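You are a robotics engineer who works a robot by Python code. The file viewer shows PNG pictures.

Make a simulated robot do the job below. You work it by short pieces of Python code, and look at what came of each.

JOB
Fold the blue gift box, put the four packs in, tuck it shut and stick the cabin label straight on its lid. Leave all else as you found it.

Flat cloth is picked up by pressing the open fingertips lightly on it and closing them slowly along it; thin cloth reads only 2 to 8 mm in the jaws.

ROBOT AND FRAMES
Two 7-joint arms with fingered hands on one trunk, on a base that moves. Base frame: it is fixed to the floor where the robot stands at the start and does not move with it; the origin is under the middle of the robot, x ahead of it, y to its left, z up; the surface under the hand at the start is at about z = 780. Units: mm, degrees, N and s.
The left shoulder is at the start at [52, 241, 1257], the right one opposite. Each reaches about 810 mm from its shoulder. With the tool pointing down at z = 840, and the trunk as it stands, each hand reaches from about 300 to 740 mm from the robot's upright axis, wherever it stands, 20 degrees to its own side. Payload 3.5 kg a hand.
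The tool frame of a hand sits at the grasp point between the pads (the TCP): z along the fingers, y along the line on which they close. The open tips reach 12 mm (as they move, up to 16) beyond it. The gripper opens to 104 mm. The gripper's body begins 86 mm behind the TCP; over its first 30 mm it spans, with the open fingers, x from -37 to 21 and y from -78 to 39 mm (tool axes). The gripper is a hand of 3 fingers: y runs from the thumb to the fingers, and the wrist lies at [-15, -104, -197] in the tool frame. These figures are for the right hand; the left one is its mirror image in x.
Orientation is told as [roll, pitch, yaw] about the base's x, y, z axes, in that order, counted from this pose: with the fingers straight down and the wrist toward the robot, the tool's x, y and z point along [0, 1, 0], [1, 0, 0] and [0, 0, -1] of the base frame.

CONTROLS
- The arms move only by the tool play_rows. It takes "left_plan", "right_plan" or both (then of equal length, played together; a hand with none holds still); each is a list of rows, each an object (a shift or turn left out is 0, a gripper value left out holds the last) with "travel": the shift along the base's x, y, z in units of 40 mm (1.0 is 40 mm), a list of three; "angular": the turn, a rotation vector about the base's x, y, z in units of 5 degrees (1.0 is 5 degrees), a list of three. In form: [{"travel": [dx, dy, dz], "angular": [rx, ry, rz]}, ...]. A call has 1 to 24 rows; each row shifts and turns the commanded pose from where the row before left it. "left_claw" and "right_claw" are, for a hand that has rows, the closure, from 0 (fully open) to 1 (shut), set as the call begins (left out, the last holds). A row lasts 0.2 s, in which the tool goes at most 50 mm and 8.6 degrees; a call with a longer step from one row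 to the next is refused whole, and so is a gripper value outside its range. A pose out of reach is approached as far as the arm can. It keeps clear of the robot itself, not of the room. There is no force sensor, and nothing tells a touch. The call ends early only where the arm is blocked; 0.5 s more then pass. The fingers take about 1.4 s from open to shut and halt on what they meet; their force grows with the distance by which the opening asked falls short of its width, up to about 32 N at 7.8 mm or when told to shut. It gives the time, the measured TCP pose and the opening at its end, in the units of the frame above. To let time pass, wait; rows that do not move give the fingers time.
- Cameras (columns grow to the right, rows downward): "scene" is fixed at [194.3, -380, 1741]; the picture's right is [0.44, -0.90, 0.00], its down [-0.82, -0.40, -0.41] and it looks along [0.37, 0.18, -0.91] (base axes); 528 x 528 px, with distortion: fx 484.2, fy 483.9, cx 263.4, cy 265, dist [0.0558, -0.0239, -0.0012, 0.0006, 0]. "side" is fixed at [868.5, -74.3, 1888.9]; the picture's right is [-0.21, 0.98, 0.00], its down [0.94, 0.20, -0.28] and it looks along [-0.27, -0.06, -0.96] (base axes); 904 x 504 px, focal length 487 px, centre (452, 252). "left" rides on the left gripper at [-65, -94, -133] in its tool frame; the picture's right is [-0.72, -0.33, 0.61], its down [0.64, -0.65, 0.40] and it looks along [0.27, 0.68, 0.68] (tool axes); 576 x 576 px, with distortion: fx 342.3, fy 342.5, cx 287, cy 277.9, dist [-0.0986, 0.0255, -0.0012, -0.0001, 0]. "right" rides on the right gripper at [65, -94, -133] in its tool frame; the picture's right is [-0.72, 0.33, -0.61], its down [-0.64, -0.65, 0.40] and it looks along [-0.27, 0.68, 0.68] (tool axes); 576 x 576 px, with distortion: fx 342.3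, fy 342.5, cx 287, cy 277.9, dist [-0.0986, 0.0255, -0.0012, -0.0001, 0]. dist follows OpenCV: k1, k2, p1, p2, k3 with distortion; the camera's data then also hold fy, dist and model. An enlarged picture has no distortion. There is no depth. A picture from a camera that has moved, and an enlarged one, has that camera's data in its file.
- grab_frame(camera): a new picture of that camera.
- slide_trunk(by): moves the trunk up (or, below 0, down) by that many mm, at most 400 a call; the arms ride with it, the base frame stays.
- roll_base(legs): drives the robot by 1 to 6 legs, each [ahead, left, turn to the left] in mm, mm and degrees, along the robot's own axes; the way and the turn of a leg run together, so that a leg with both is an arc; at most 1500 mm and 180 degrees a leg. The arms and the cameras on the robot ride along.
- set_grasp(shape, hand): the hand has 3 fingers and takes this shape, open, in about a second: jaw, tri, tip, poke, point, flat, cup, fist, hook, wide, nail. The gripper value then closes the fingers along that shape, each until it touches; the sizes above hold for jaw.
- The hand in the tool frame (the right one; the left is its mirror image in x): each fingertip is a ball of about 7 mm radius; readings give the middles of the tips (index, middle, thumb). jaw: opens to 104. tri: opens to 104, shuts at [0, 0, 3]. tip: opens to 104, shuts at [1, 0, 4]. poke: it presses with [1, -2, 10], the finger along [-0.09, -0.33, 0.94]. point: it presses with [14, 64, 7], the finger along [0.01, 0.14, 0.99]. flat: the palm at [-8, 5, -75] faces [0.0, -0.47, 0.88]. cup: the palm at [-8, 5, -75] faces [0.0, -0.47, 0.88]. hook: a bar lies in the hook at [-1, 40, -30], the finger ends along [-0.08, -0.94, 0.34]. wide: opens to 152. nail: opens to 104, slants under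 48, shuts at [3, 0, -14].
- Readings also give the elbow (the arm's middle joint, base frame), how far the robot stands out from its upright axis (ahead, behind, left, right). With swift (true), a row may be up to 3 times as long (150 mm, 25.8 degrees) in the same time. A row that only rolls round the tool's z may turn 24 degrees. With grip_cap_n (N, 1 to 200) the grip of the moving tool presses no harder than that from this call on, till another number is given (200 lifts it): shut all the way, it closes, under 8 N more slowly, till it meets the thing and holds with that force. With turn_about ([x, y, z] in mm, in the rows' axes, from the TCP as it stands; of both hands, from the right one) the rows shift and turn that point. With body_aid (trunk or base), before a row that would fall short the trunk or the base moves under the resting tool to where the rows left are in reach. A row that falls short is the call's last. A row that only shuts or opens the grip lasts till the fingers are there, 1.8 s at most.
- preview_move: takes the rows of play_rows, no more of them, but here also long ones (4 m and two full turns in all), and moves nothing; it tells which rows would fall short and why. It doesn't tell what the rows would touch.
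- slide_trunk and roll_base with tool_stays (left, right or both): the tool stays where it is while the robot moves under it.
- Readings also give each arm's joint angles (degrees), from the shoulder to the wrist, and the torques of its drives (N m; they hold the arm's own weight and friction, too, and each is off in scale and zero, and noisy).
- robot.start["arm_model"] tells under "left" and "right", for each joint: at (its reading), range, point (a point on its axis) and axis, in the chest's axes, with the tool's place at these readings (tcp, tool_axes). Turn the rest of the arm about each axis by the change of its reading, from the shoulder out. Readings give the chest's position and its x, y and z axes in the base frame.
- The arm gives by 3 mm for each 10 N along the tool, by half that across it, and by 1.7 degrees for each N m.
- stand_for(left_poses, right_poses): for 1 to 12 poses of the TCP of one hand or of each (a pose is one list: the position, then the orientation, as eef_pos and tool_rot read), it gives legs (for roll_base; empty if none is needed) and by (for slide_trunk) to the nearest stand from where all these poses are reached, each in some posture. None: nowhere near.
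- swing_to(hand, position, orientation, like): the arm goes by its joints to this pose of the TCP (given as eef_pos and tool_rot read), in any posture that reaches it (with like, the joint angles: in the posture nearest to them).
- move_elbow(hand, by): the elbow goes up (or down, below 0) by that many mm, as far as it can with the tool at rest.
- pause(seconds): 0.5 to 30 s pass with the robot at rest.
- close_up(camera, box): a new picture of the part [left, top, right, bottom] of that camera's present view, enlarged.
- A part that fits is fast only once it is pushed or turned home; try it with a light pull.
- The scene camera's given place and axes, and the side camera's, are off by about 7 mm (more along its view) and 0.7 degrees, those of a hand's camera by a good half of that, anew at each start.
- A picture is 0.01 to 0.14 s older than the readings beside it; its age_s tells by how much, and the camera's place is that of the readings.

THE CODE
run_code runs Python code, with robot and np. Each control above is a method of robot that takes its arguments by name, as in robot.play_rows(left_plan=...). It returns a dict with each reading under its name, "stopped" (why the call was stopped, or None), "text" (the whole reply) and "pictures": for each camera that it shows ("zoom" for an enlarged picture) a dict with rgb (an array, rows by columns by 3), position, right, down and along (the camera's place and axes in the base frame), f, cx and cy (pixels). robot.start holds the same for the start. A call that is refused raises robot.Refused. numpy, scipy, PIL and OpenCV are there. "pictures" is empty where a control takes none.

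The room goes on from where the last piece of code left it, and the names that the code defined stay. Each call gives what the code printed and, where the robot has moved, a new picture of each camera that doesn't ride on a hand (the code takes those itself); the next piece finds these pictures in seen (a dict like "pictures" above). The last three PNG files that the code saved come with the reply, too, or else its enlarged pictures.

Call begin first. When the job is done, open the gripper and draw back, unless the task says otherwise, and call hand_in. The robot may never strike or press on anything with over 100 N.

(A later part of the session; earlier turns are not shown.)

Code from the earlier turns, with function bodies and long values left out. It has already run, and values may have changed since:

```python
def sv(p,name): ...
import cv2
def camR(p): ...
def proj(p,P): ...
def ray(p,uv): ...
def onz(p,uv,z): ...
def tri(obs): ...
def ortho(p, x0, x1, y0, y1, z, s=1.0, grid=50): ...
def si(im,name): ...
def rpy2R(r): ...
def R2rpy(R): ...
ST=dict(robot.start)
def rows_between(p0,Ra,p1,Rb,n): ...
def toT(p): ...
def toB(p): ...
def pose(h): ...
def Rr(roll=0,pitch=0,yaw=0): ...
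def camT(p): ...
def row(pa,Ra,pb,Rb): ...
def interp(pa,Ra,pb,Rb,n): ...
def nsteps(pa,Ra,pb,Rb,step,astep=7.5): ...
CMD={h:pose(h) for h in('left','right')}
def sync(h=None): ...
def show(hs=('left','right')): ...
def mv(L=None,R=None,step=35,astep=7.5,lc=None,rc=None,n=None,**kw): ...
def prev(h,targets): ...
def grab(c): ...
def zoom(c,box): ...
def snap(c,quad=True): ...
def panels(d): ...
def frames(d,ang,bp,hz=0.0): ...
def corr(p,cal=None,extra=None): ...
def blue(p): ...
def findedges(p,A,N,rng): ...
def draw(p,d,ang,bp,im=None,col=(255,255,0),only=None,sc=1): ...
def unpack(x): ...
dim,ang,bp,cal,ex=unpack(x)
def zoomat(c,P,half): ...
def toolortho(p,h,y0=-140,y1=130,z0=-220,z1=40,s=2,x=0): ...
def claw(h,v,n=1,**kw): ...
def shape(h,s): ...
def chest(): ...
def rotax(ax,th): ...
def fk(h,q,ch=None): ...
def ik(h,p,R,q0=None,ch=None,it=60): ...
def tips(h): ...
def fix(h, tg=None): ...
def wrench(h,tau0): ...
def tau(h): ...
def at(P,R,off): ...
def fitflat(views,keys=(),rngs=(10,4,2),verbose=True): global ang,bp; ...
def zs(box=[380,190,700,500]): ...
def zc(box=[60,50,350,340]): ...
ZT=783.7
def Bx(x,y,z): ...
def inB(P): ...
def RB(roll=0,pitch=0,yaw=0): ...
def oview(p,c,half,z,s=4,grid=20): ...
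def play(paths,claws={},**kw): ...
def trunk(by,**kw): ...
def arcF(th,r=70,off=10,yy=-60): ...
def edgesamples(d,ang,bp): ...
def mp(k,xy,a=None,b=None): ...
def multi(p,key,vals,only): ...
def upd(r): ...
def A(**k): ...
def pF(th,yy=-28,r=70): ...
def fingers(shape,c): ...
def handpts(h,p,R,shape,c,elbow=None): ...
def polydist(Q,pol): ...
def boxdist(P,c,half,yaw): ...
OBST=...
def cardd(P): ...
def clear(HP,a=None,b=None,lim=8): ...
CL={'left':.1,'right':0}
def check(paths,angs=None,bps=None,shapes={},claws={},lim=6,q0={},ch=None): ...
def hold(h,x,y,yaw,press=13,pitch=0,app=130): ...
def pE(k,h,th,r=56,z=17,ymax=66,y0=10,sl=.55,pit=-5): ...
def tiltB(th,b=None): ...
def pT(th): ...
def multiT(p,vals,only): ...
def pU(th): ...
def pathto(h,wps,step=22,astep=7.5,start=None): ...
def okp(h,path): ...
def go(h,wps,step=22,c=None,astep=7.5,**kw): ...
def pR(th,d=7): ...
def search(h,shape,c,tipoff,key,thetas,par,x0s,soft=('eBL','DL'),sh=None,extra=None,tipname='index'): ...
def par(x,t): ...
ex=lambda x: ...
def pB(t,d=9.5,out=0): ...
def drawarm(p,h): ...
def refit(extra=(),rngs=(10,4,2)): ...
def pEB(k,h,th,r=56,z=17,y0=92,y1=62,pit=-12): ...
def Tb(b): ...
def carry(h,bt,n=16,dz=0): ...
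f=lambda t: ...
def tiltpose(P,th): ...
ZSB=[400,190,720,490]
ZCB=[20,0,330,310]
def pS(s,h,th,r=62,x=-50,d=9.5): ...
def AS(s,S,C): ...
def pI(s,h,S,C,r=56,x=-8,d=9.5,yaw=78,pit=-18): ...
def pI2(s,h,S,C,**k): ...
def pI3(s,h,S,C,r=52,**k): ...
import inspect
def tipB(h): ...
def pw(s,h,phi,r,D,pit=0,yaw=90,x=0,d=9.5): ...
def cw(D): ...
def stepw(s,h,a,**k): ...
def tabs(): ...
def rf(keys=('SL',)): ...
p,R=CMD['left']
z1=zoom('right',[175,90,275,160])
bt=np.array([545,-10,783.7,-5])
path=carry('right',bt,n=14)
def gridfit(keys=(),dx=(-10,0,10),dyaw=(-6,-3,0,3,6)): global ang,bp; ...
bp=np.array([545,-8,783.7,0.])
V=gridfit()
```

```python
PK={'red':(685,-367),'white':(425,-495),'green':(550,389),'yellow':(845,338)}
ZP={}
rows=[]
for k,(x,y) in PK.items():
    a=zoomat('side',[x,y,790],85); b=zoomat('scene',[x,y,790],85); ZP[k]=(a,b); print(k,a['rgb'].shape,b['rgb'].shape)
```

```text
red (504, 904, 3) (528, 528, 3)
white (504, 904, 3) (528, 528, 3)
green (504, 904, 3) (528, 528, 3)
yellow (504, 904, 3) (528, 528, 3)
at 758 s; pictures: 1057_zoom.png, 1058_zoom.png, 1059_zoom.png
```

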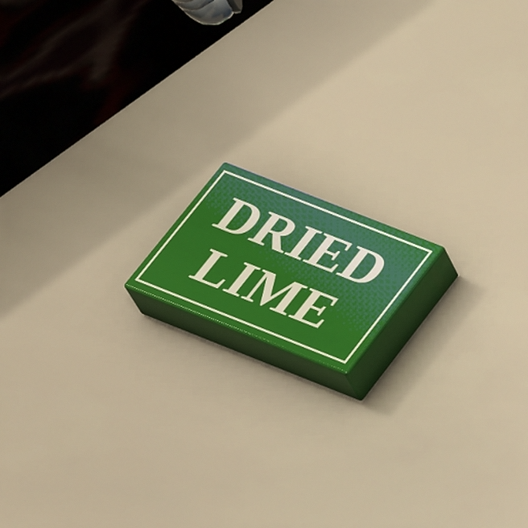

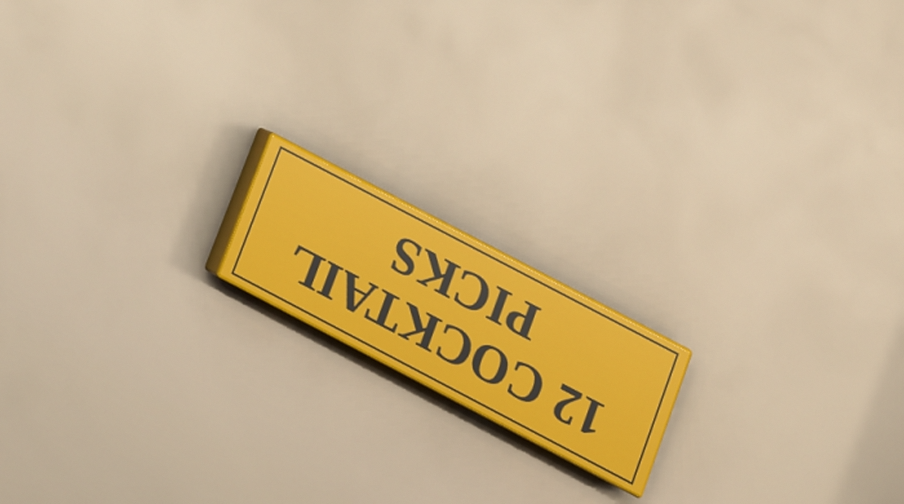

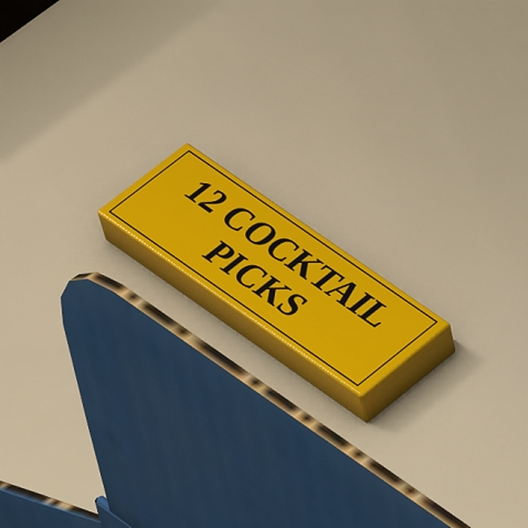

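```python
def hp(im): 
    g=cv2.cvtColor(im,cv2.COLOR_RGB2GRAY).astype('float32'); return cv2.GaussianBlur(g,(0,0),1.5)-cv2.GaussianBlur(g,(0,0),8)
HZ={}; ims=[]
for k,(x,y) in PK.items():
    a,b=ZP[k]; sc=[]
    for z in np.arange(786,808,1.):
        A_=hp(ortho(corr(a),x-16,x+16,y-30,y+30,z,4,0)); B_=hp(ortho(corr(b),x-16,x+16,y-30,y+30,z,4,0))
        r=cv2.matchTemplate(A_,B_[8:-8,8:-8],cv2.TM_CCOEFF_NORMED); sc.append((r[8,8],z,r.max()))
    HZ[k]=max(sc)[1]; print(k,max(sc))
    ims.append(oview(a,(x,y),70,HZ[k],s=3.5))
si(np.vstack([np.hstack(ims[:2]),np.hstack(ims[2:])]),'a.png')
```

```text
red (np.float32(0.5933891), np.float64(796.0), np.float32(0.99162054))
white (np.float32(0.683312), np.float64(792.0), np.float32(0.985853))
green (np.float32(0.3779044), np.float64(792.0), np.float32(0.98967856))
yellow (np.float32(0.7084317), np.float64(792.0), np.float32(0.99573225))
at 758 s; pictures: a.png
```

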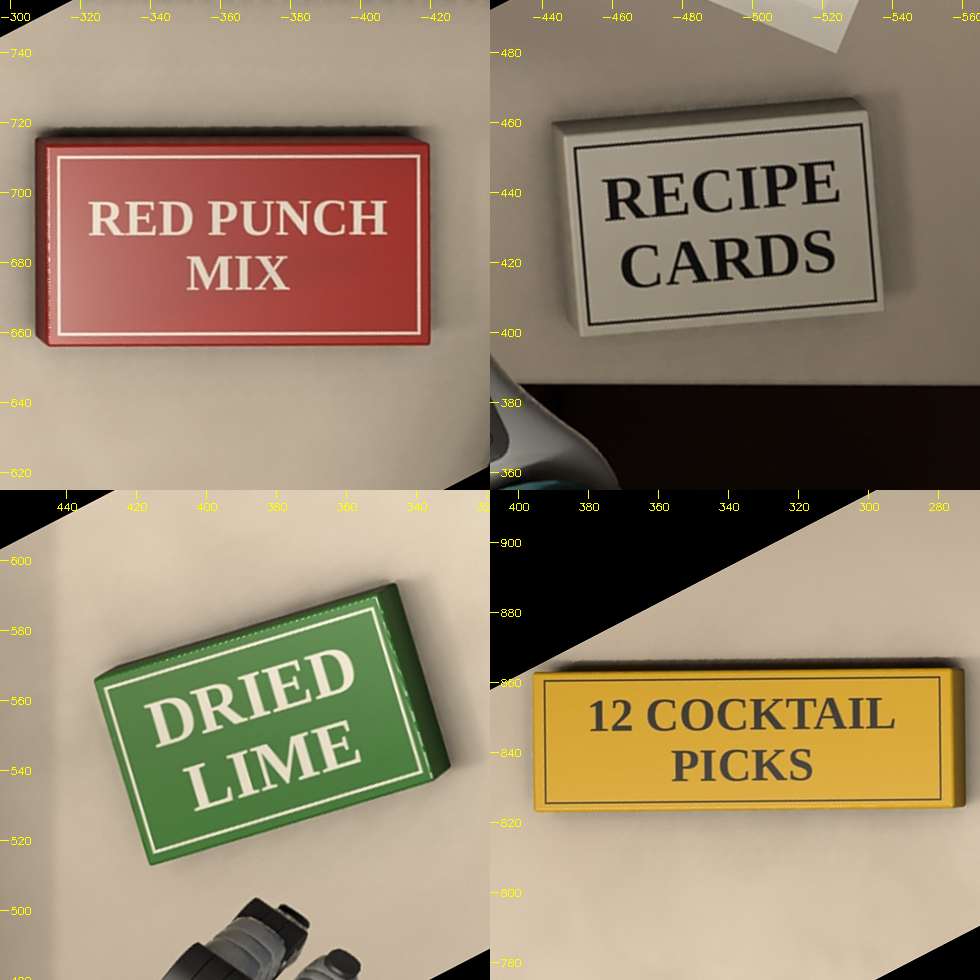

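```python
PK={'red':(685,-365.5,0,57,15.7),'white':(431.4,-492,4.3,58,12.3),'green':(551.5,384,16.5,55,12.6),'yellow':(843.5,336,.5,39,12)}
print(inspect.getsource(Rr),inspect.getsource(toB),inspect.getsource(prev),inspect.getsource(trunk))
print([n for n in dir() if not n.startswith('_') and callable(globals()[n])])
def ppose(k,dz=0): 
    x,y,w,_,_=PK[k]; return (np.array([x,y,794.+dz]),Rr(0,0,w))
for k,h in(('red','right'),('white','right'),('green','left'),('yellow','left')):
    print(k, prev(h,[ppose(k,80),ppose(k)]))
```

```text
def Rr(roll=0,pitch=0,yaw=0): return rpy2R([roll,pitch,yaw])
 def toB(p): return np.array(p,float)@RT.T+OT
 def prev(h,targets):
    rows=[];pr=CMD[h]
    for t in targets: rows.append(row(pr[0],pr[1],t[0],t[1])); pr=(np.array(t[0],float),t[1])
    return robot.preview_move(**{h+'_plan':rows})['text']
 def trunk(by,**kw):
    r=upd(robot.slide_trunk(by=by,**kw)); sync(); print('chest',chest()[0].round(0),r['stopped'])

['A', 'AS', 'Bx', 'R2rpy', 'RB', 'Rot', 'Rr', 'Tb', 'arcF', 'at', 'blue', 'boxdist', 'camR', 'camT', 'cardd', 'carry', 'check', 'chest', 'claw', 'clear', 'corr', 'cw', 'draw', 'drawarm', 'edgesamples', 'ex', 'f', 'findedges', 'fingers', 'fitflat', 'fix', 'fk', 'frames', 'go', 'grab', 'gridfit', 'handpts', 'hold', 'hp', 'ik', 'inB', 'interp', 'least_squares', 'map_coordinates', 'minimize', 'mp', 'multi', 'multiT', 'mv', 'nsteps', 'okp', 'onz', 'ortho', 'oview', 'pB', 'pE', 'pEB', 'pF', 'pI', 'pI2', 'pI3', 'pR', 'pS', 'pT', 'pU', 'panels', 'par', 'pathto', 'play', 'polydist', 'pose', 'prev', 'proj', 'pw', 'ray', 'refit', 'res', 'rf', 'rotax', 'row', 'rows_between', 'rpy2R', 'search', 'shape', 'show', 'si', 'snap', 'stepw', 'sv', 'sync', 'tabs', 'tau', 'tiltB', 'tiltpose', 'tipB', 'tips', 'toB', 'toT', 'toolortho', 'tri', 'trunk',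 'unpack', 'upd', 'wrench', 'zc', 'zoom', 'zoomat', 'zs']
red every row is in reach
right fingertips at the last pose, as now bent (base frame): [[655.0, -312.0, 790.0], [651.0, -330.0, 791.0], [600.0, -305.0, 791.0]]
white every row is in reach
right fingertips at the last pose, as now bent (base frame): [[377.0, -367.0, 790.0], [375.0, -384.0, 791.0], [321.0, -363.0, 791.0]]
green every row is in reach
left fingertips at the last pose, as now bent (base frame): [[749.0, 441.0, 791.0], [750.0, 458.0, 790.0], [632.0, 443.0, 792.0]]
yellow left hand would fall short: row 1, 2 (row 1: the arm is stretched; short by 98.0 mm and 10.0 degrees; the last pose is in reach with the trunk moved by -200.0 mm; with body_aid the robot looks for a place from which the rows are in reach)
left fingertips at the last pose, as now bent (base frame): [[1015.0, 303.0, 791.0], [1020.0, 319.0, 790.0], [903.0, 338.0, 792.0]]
at 758 s; pictures: scene, side
```

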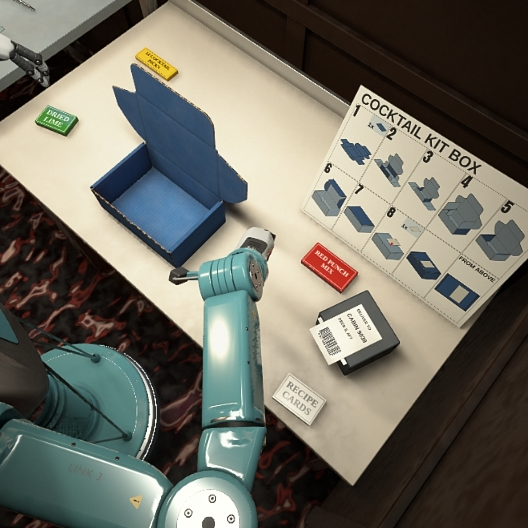

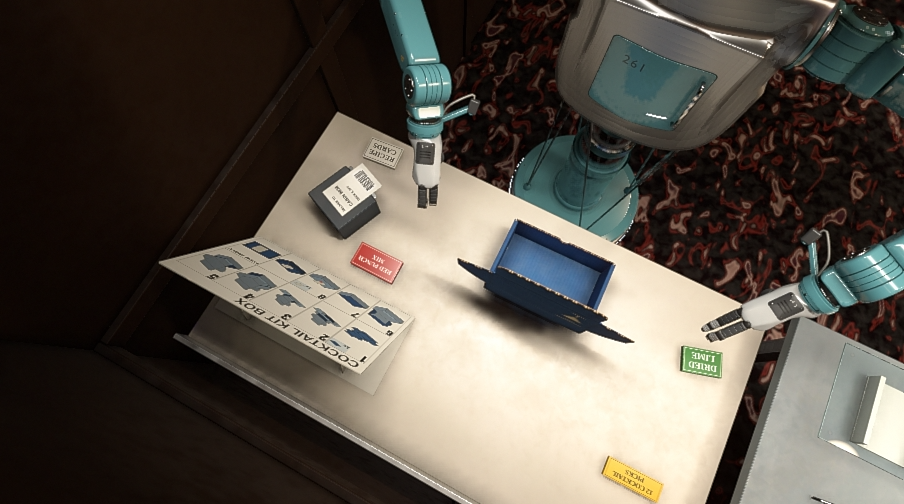

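```python
def pick(h,k,cap=10,extra=18,app=70):
    c=1-(PK[k][3]+extra)/104
    claw(h,c,n=3,grip_cap_n=cap); CL[h]=c
    path=pathto(h,[ppose(k,app)]); check({h:path+[ppose(k)]})
    go(h,[ppose(k,app)]); go(h,[ppose(k,15)],step=20)
    e=pose(h)[0]-CMD[h][0]; print('err',e.round(1))
    p,R=ppose(k); mv(**{h[0].upper():(p-e*[1,1,.7],R)},step=6)
    claw(h,1,n=6,grip_cap_n=cap); print('open',ST[h+'_opening'],tips(h).round(1).tolist()); CL[h]=1-PK[k][3]/104
    mv(**{h[0].upper():(CMD[h][0]+[0,0,24],None)},step=8); print('open',ST[h+'_opening'])
pick('right','red')
sv(grab('right'),'a.png'); sv(zoomat('scene',pose('right')[0],130),'b.png')
```

```text
Rmiddletip-table 2@10; Rindextip-table 2@10; Rthumbtip-table 3@10
q end {'right': [65.0, 36.0, -73.0, 46.0, 63.0, -34.0, 16.0]}
err [ 1.1  1.6 -0.4]
open 52.8 [[715.6, -359.8, 788.6], [716.7, -377.0, 788.9], [648.0, -366.2, 789.6]]
open 52.6
at 767 s; pictures: scene, side, a.png, b.png
```

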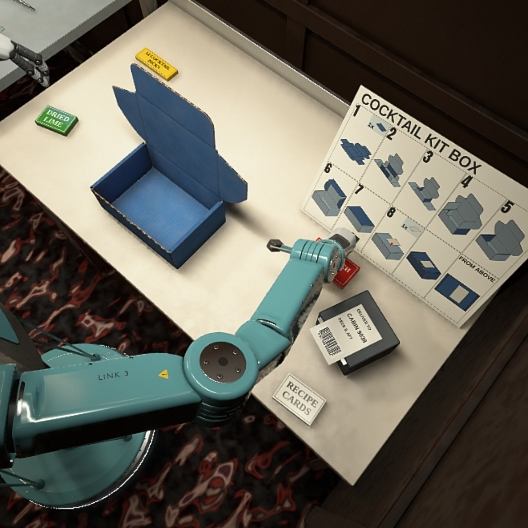

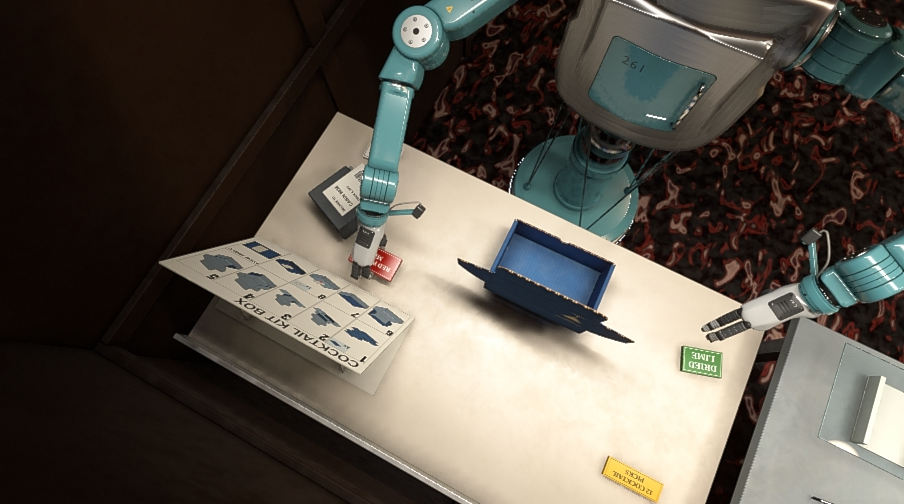

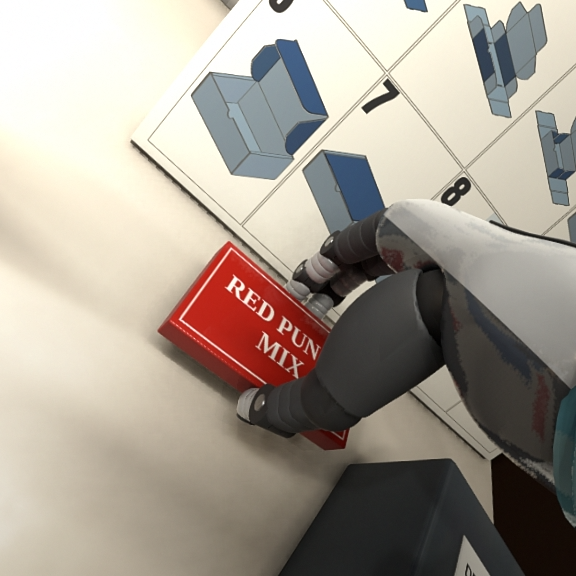

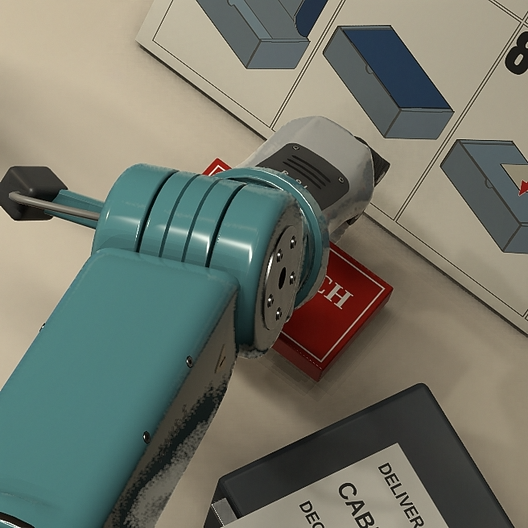

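```python
wps=[(np.array([670,-350,905.]),Rr(0,0,5)),(np.array([540,-260,925.]),Rr(0,0,50)),(Bx(-5,-47,135),RB(0,0,90)),(Bx(7,-47,100),RB(0,0,90))]
path=pathto('right',wps); check({'right':path+pathto('right',[(Bx(7,-47,13),RB(0,0,90))],start=path[-1])},claws={'right':.35})
go('right',wps); print(ST['right_opening'], inB(pose('right')[0]).round(1))
sv(grab('right'),'a.png'); sv(zoomat('side',Bx(0,-30,40),130),'b.png'); sv(zoomat('scene',Bx(0,-30,40),160),'c.png')
```

```text
Rmiddletip-base 2@28; Rindextip-base 2@28; Rthumbtip-base 3@28; Rmiddletip-table 4@28; Rindextip-table 5@28; Rthumbtip-table 5@28
q end {'right': [60.0, 17.0, -67.0, 59.0, 88.0, -61.0, -64.0]}
52.4 [  7.2 -45.3 100. ]
at 773 s; pictures: scene, side, a.png, b.png, c.png
```

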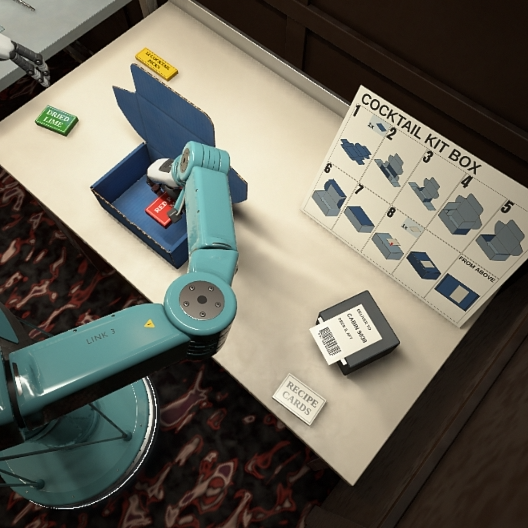

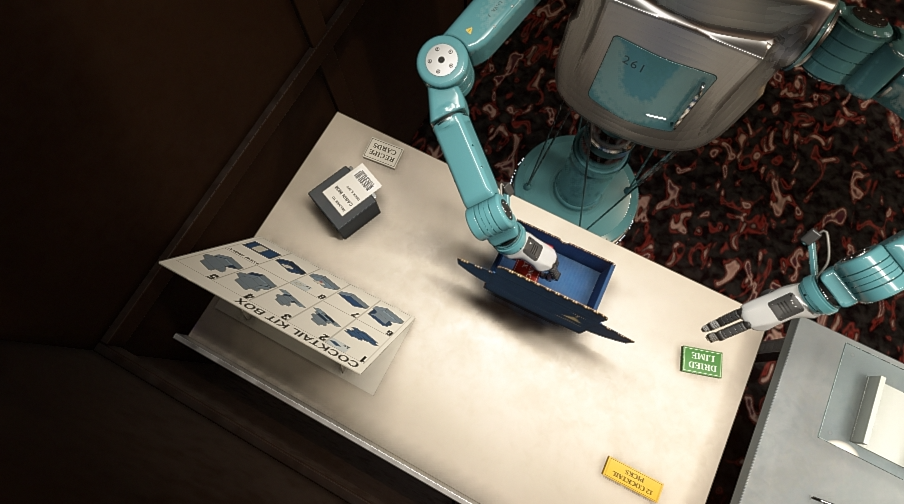

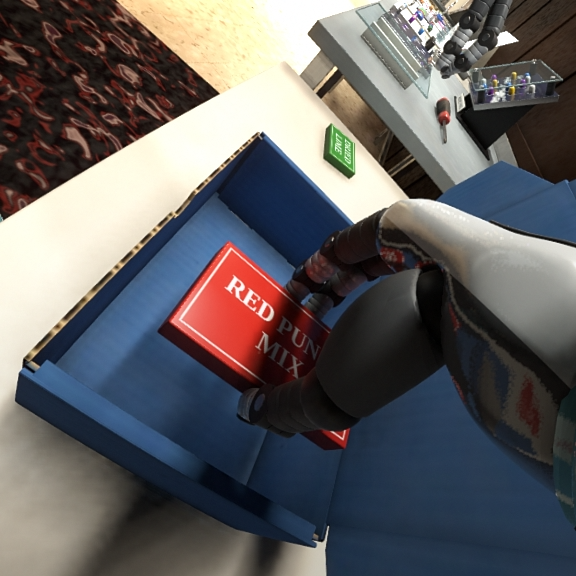

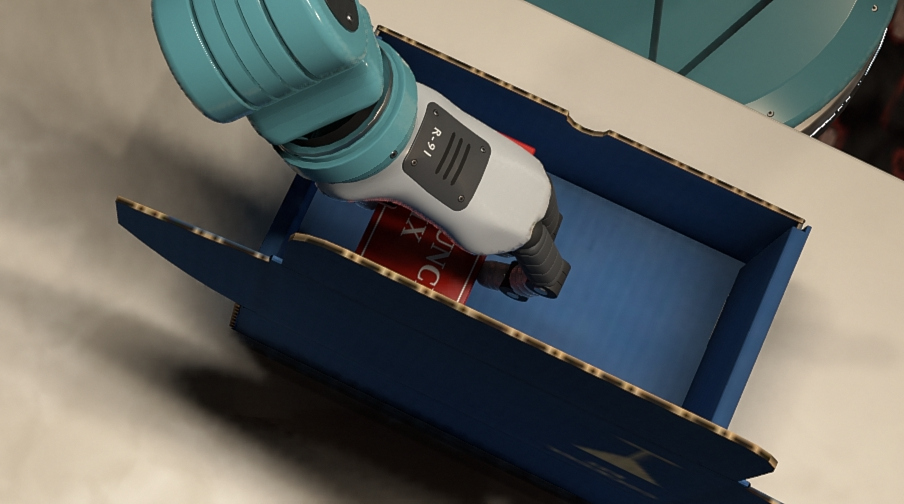

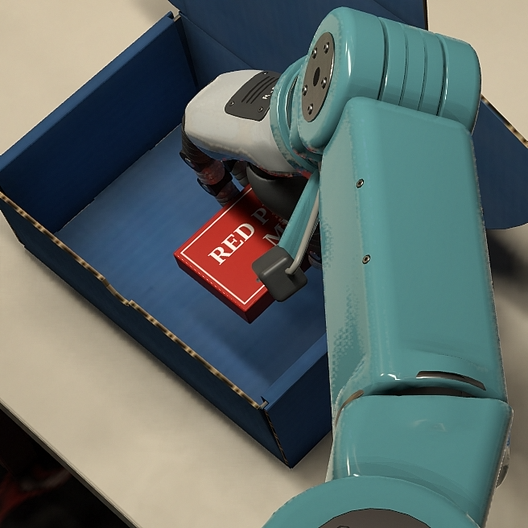

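```python
def place(h,k,x,y,z,yaw,extra=12):
    go(h,[(Bx(x,y,z+10),RB(0,0,yaw))],step=15); e=pose(h)[0]-CMD[h][0]
    mv(**{h[0].upper():(Bx(x,y,z)-e*[0,0,1],RB(0,0,yaw))},step=4); print('at',inB(pose(h)[0]).round(1),ST[h+'_opening'])
    c=1-(PK[k][3]+extra)/104; claw(h,c,n=3); CL[h]=c
    go(h,[(Bx(x,y,z+25),None)],step=10); go(h,[(Bx(x-10,y,135),None)],step=22)
place('right','red',7,-48,12.6,90)
wps=[(np.array([470,-300,930.]),Rr(0,0,40)),(np.array([425,-480,905.]),Rr(0,0,4.3))]
path=pathto('right',wps); check({'right':path+[ppose('white',40),ppose('white')]},claws={'right':.27})
print(OBST)
q=ik('right',*ppose('white'),np.array(ST['right_joint angles']),None,it=200)
print(fk('right',q[0],None)[2][3])
sv(zoomat('side',Bx(0,-30,40),130),'b.png'); sv(zoomat('scene',[500,-490,820],130),'c.png'); sv(zoomat('side',[500,-490,820],130),'a.png')
```

```text
at [  6.7 -45.9  12.9] 52.3
Rmiddle1-dispenser -7@21; Rmiddle2-dispenser -7@21; Rmiddletip-dispenser -3@21; Rthumbtip-recipe -1@22; Rmiddletip-table 2@22; Rindextip-table 2@22; Rthumbtip-table 3@22
q end {'right': [41.0, 86.0, -78.0, 97.0, 48.0, -12.0, 39.0]}
{'dispenser': ([572, -510, 830], [72, 70, 52], -35), 'red': ([685, -367, 789], [29, 54, 8], 0), 'green': ([548, 388, 790], [30, 44, 9], 15), 'yellow': ([845, 338, 789], [20, 62, 8], 0), 'recipe': ([425, -495, 789], [31, 46, 8], 3), 'grey': ([680, 820, 600], [310, 305, 255], 2.8)}
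[ 131.33518522 -539.08457062 1188.41355153]
at 780 s; pictures: scene, side, b.png, c.png, a.png
```

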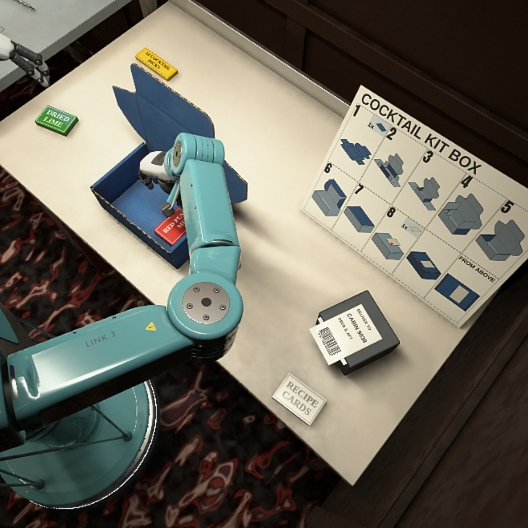

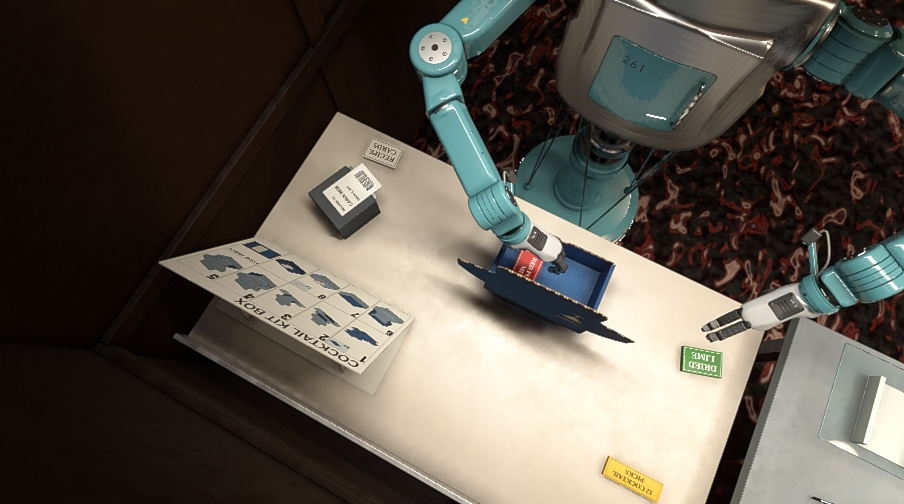

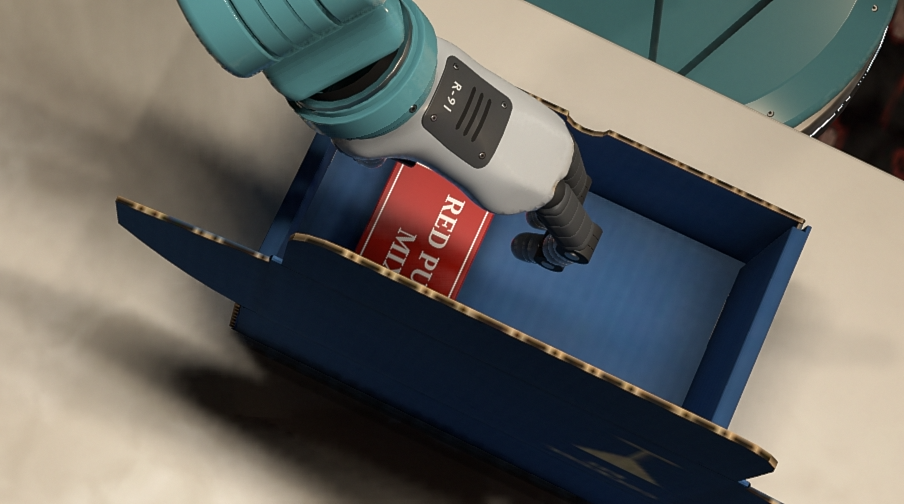

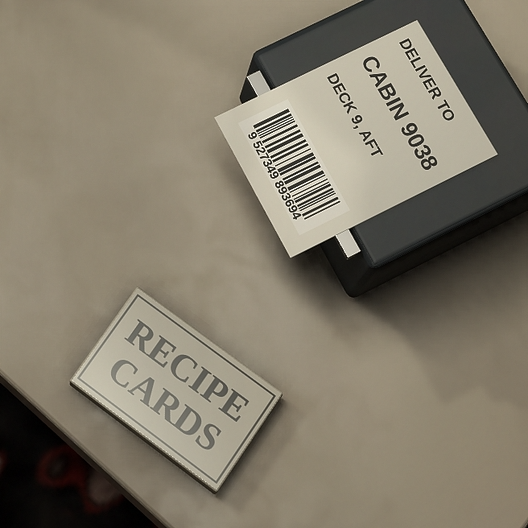

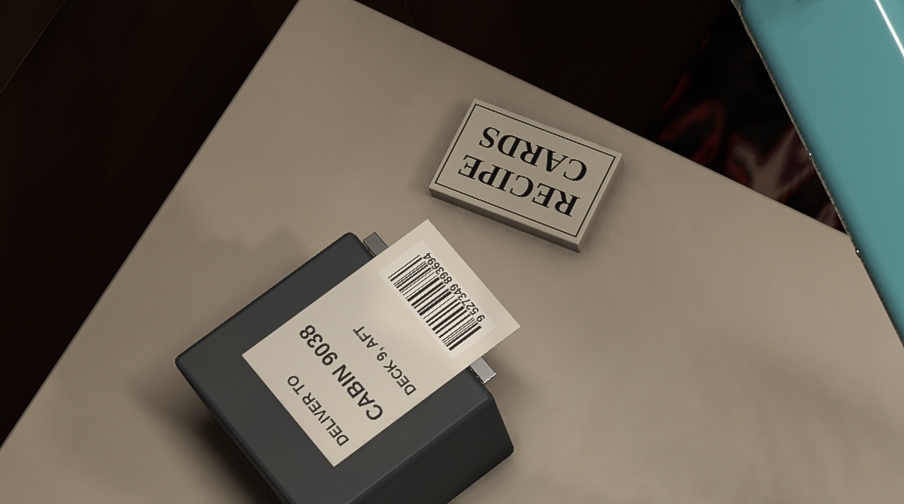

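```python
a=corr(zoomat('side',[500,-490,820],130)); b=corr(zoomat('scene',[500,-490,820],130))
LC=[]
for ua,ub in[((428,220),(291,258)),((520,326),(215,117)),((334,465),(417,20)),((242,355),(497,154)),((350,234),(372,264)),((374,233),(346,257)),((496,375),(246,76))]:
    X,e=tri([(a,ua),(b,ub)]); print(X.round(1),np.round(e,1)); LC.append(X)
LC=np.array(LC); print(np.linalg.norm(LC[0]-LC[1]),np.linalg.norm(LC[1]-LC[2]))
print(onz(b,[(354,296)],781.5))
```

```text
[ 502.4 -498.   854.9] [0.7 0.7]
[ 531.7 -428.   856.7] [0.5 0.5]
[ 636.4 -471.8  857.3] [0.6 0.6]
[ 607.5 -541.7  856.1] [0.4 0.4]
[ 526.2 -528.9  853.5] [0.1 0.1]
[ 520.5 -517.8  854.7] [0.1 0.1]
[ 558.8 -426.2  854.4] [0.2 0.2]
75.95526040320765 113.44049519070403
[[ 527.31567483 -531.32288941  781.5       ]]
at 780 s; pictures: 1095_zoom.png, 1096_zoom.png
```

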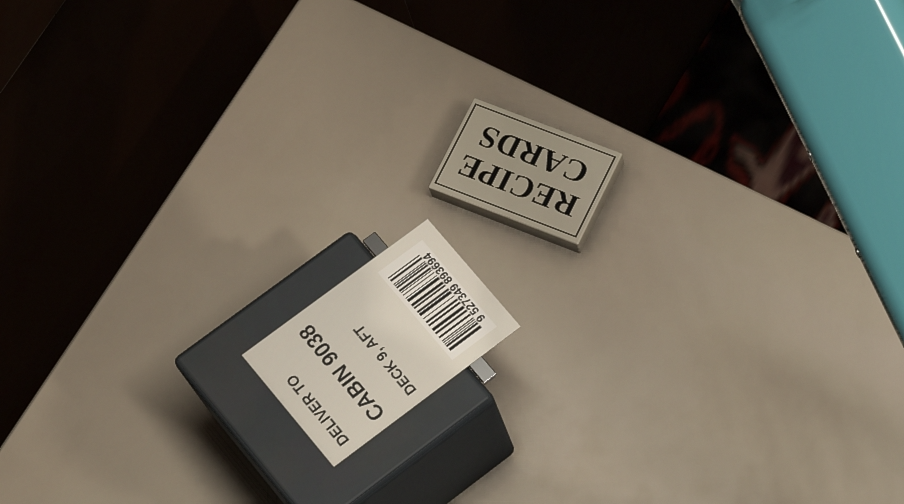

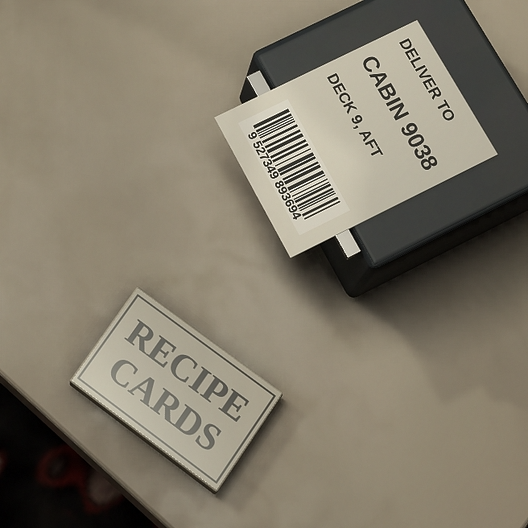

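```python
ca,sa=np.cos(np.radians(-22.7)),np.sin(np.radians(-22.7))
LCEN=LC[:4].mean(0)
OBST['dispenser']=([LCEN[0]+27*ca,LCEN[1]+27*sa,818],[57,58,37],-22.7); OBST['label']=([LCEN[0],LCEN[1],856],[57,38,1],-22.7)
for k in('red','recipe','green','yellow'): OBST.pop(k,None)
PK['white']=(431.2,-480,4.3,58,12.3)
claw('right',1-72/104,n=2); CL['right']=1-72/104
wps=[(np.array([470,-300,930.]),Rr(0,0,40)),(np.array([420,-470,905.]),Rr(0,0,4.3))]
check({'right':pathto('right',wps+[ppose('white',70),ppose('white')],step=10)},lim=14)
go('right',wps)
pick('right','white',extra=14)
sv(grab('right'),'a.png'); sv(zoomat('side',[500,-490,820],130),'b.png')
```

```text
Rmiddletip-table 2@56; Rindextip-table 2@56; Rthumbtip-table 3@56; Rmiddle2-label 9@54; Rmiddle1-label 9@54; Rmiddletip-label 13@51
q end {'right': [31.0, 86.0, -68.0, 99.0, 42.0, -15.0, 44.0]}
Rmiddletip-table 2@2; Rindextip-table 2@2; Rthumbtip-table 3@2
q end {'right': [54.0, 86.0, -92.0, 100.0, 38.0, -14.0, 50.0]}
err [2.7 1.4 0.2]
open 52.0 [[458.8, -474.5, 787.8], [461.4, -490.3, 788.4], [391.8, -485.9, 789.3]]
open 51.9
at 792 s; pictures: scene, side, a.png, b.png
```

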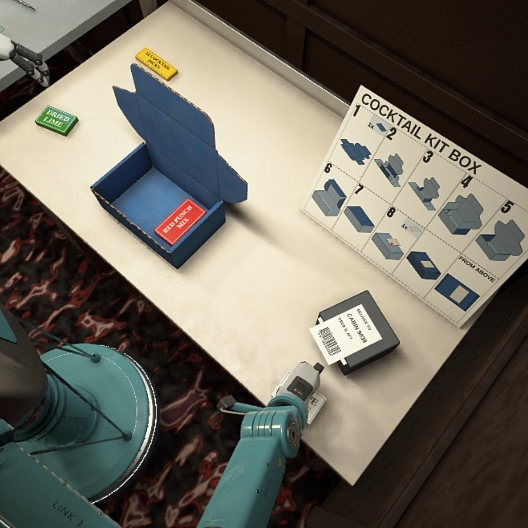

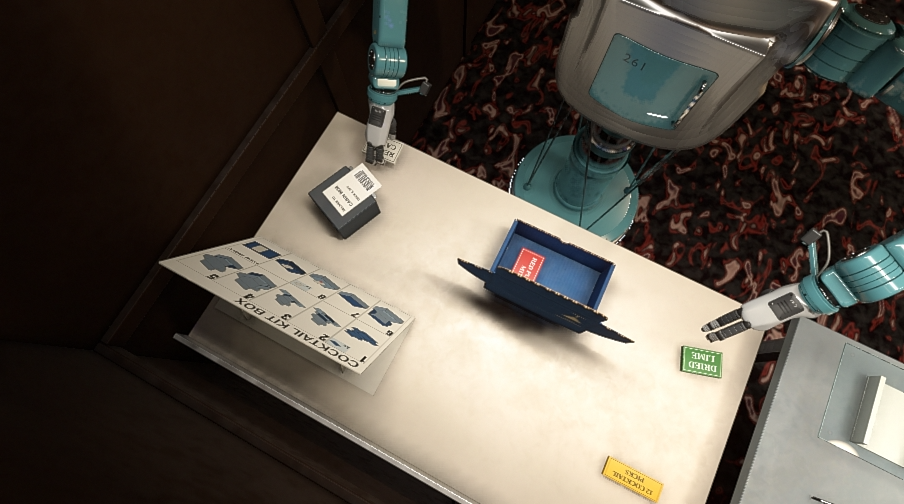

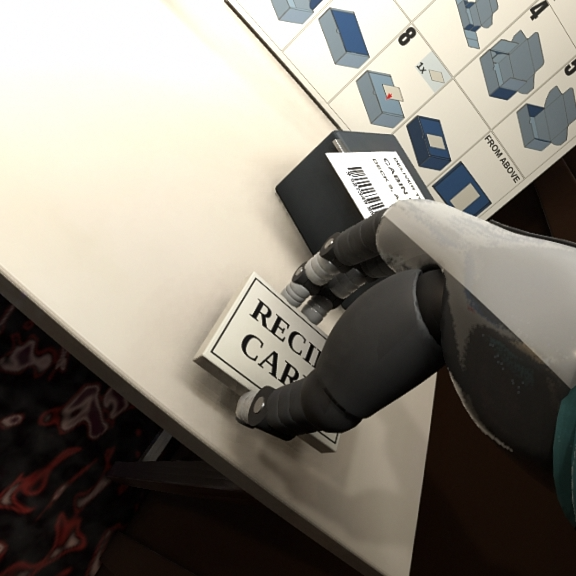

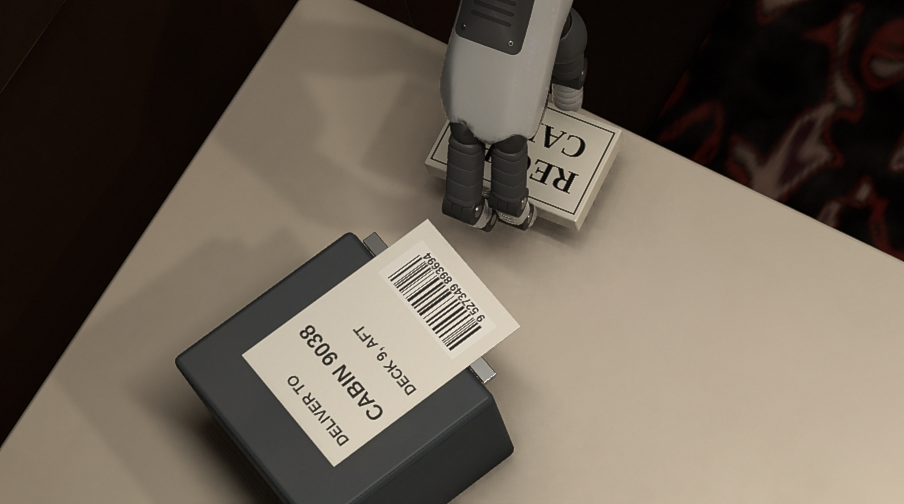

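```python
wps=[(np.array([420,-465,910.]),Rr(0,0,4.3)),(np.array([470,-290,925.]),Rr(0,0,45)),(Bx(-12,-46,135),RB(0,0,90)),(Bx(-3,-46,100),RB(0,0,90))]
check({'right':pathto('right',wps)}); go('right',wps); print(ST['right_opening'])
sv(grab('right'),'a.png')
place('right','white',-3,-46,29.3,90)
go('right',[(np.array([480,-300,960.]),Rr(0,0,40))])
sv(zoomat('scene',Bx(0,-30,40),130),'b.png')
```

```text
q end {'right': [66.0, 24.0, -69.0, 76.0, 89.0, -65.0, -50.0]}
51.9
at [ -3.3 -45.4  29. ] 51.9
at 808 s; pictures: scene, side, a.png, b.png
```

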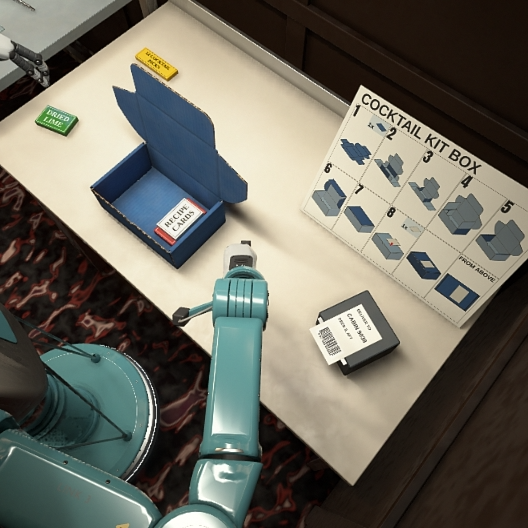

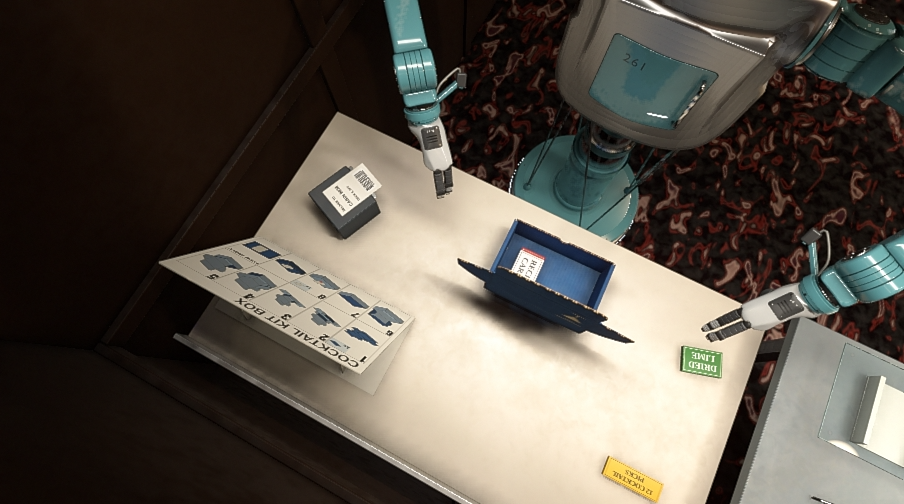

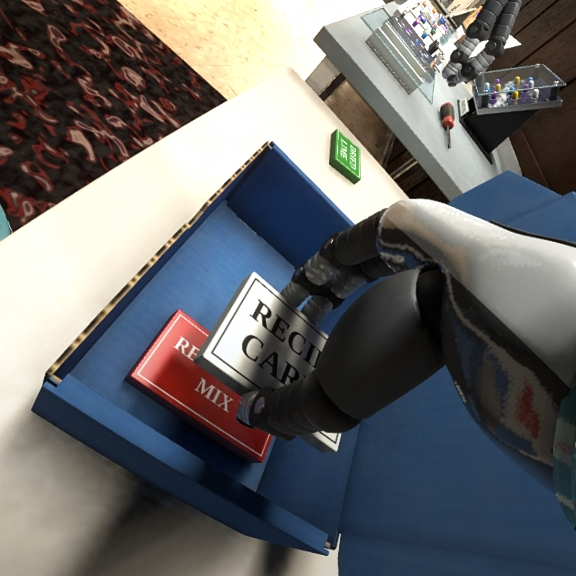

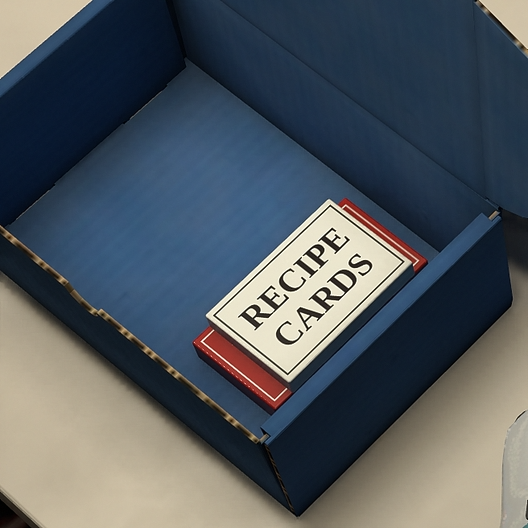

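```python
pick('left','green')
sv(grab('left'),'a.png')
wps=[(np.array([545,370,915.]),Rr(0,0,10)),(np.array([500,240,925.]),Rr(0,0,-45)),(Bx(-5,48,135),RB(0,0,-90)),(Bx(5,48,100),RB(0,0,-90))]
check({'left':pathto('left',wps)}); go('left',wps); print(ST['left_opening'])
sv(grab('left'),'b.png')
```

```text
Lmiddletip-table 2@7; Lindextip-table 2@7; Lthumbtip-table 3@7
q end {'left': [57.0, 61.0, -82.0, 93.0, 28.0, -47.0, 75.0]}
err [1.2 0.6 0.7]
open 49.1 [[578.4, 386.5, 791.1], [574.4, 403.0, 789.8], [514.2, 374.2, 791.1]]
open 49.1

q end {'left': [68.0, 23.0, -71.0, 74.0, 90.0, -63.0, -49.0]}
11.3
at 822 s; pictures: scene, side, a.png, b.png
```

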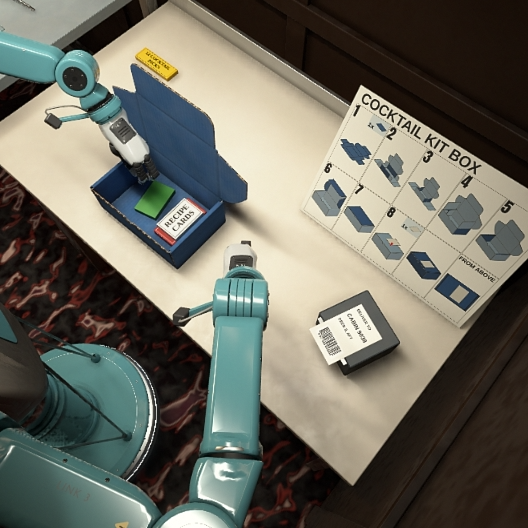

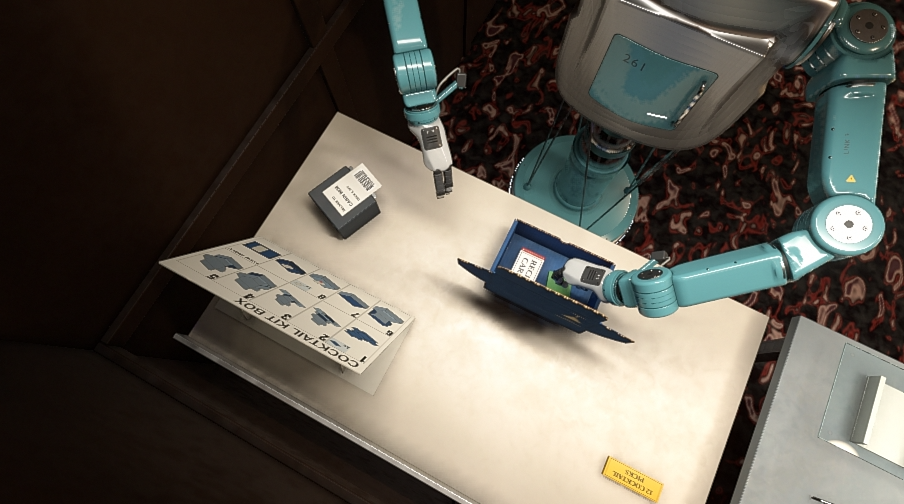

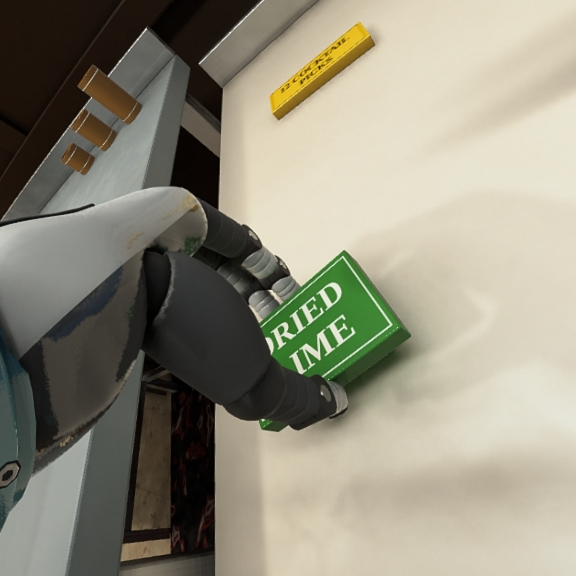

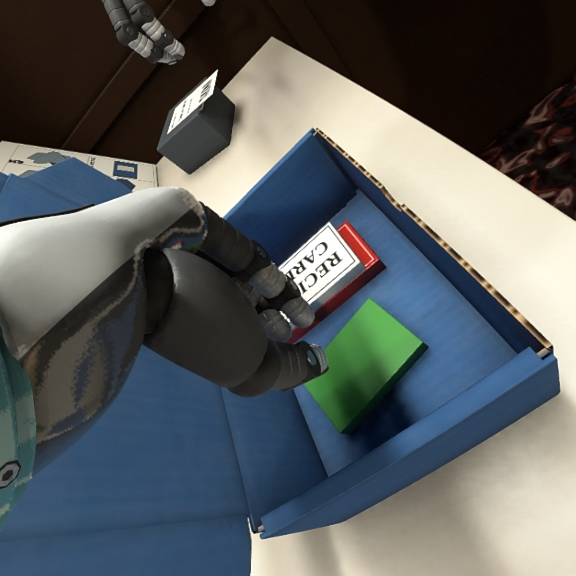

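```python
claw('left',.3,n=3); CL['left']=.3
go('left',[(Bx(-10,60,140),None),(np.array([490,260,960.]),Rr(0,0,-50))])
V=gridfit(dyaw=(0,))
a=zoomat('side',Bx(0,20,20),120); b=zoomat('scene',Bx(0,20,20),120)
sv(a,'a.png'); sv(b,'b.png'); si(np.hstack([oview(a,Bx(0,20,0),110,ZT+12.6,s=2.5),oview(b,Bx(0,20,0),110,ZT+12.6,s=2.5)]),'c.png')
```

```text
bp [542.9  -1.5 783.7   0.9] 48 {}
at 827 s; pictures: scene, side, a.png, b.png, c.png
```

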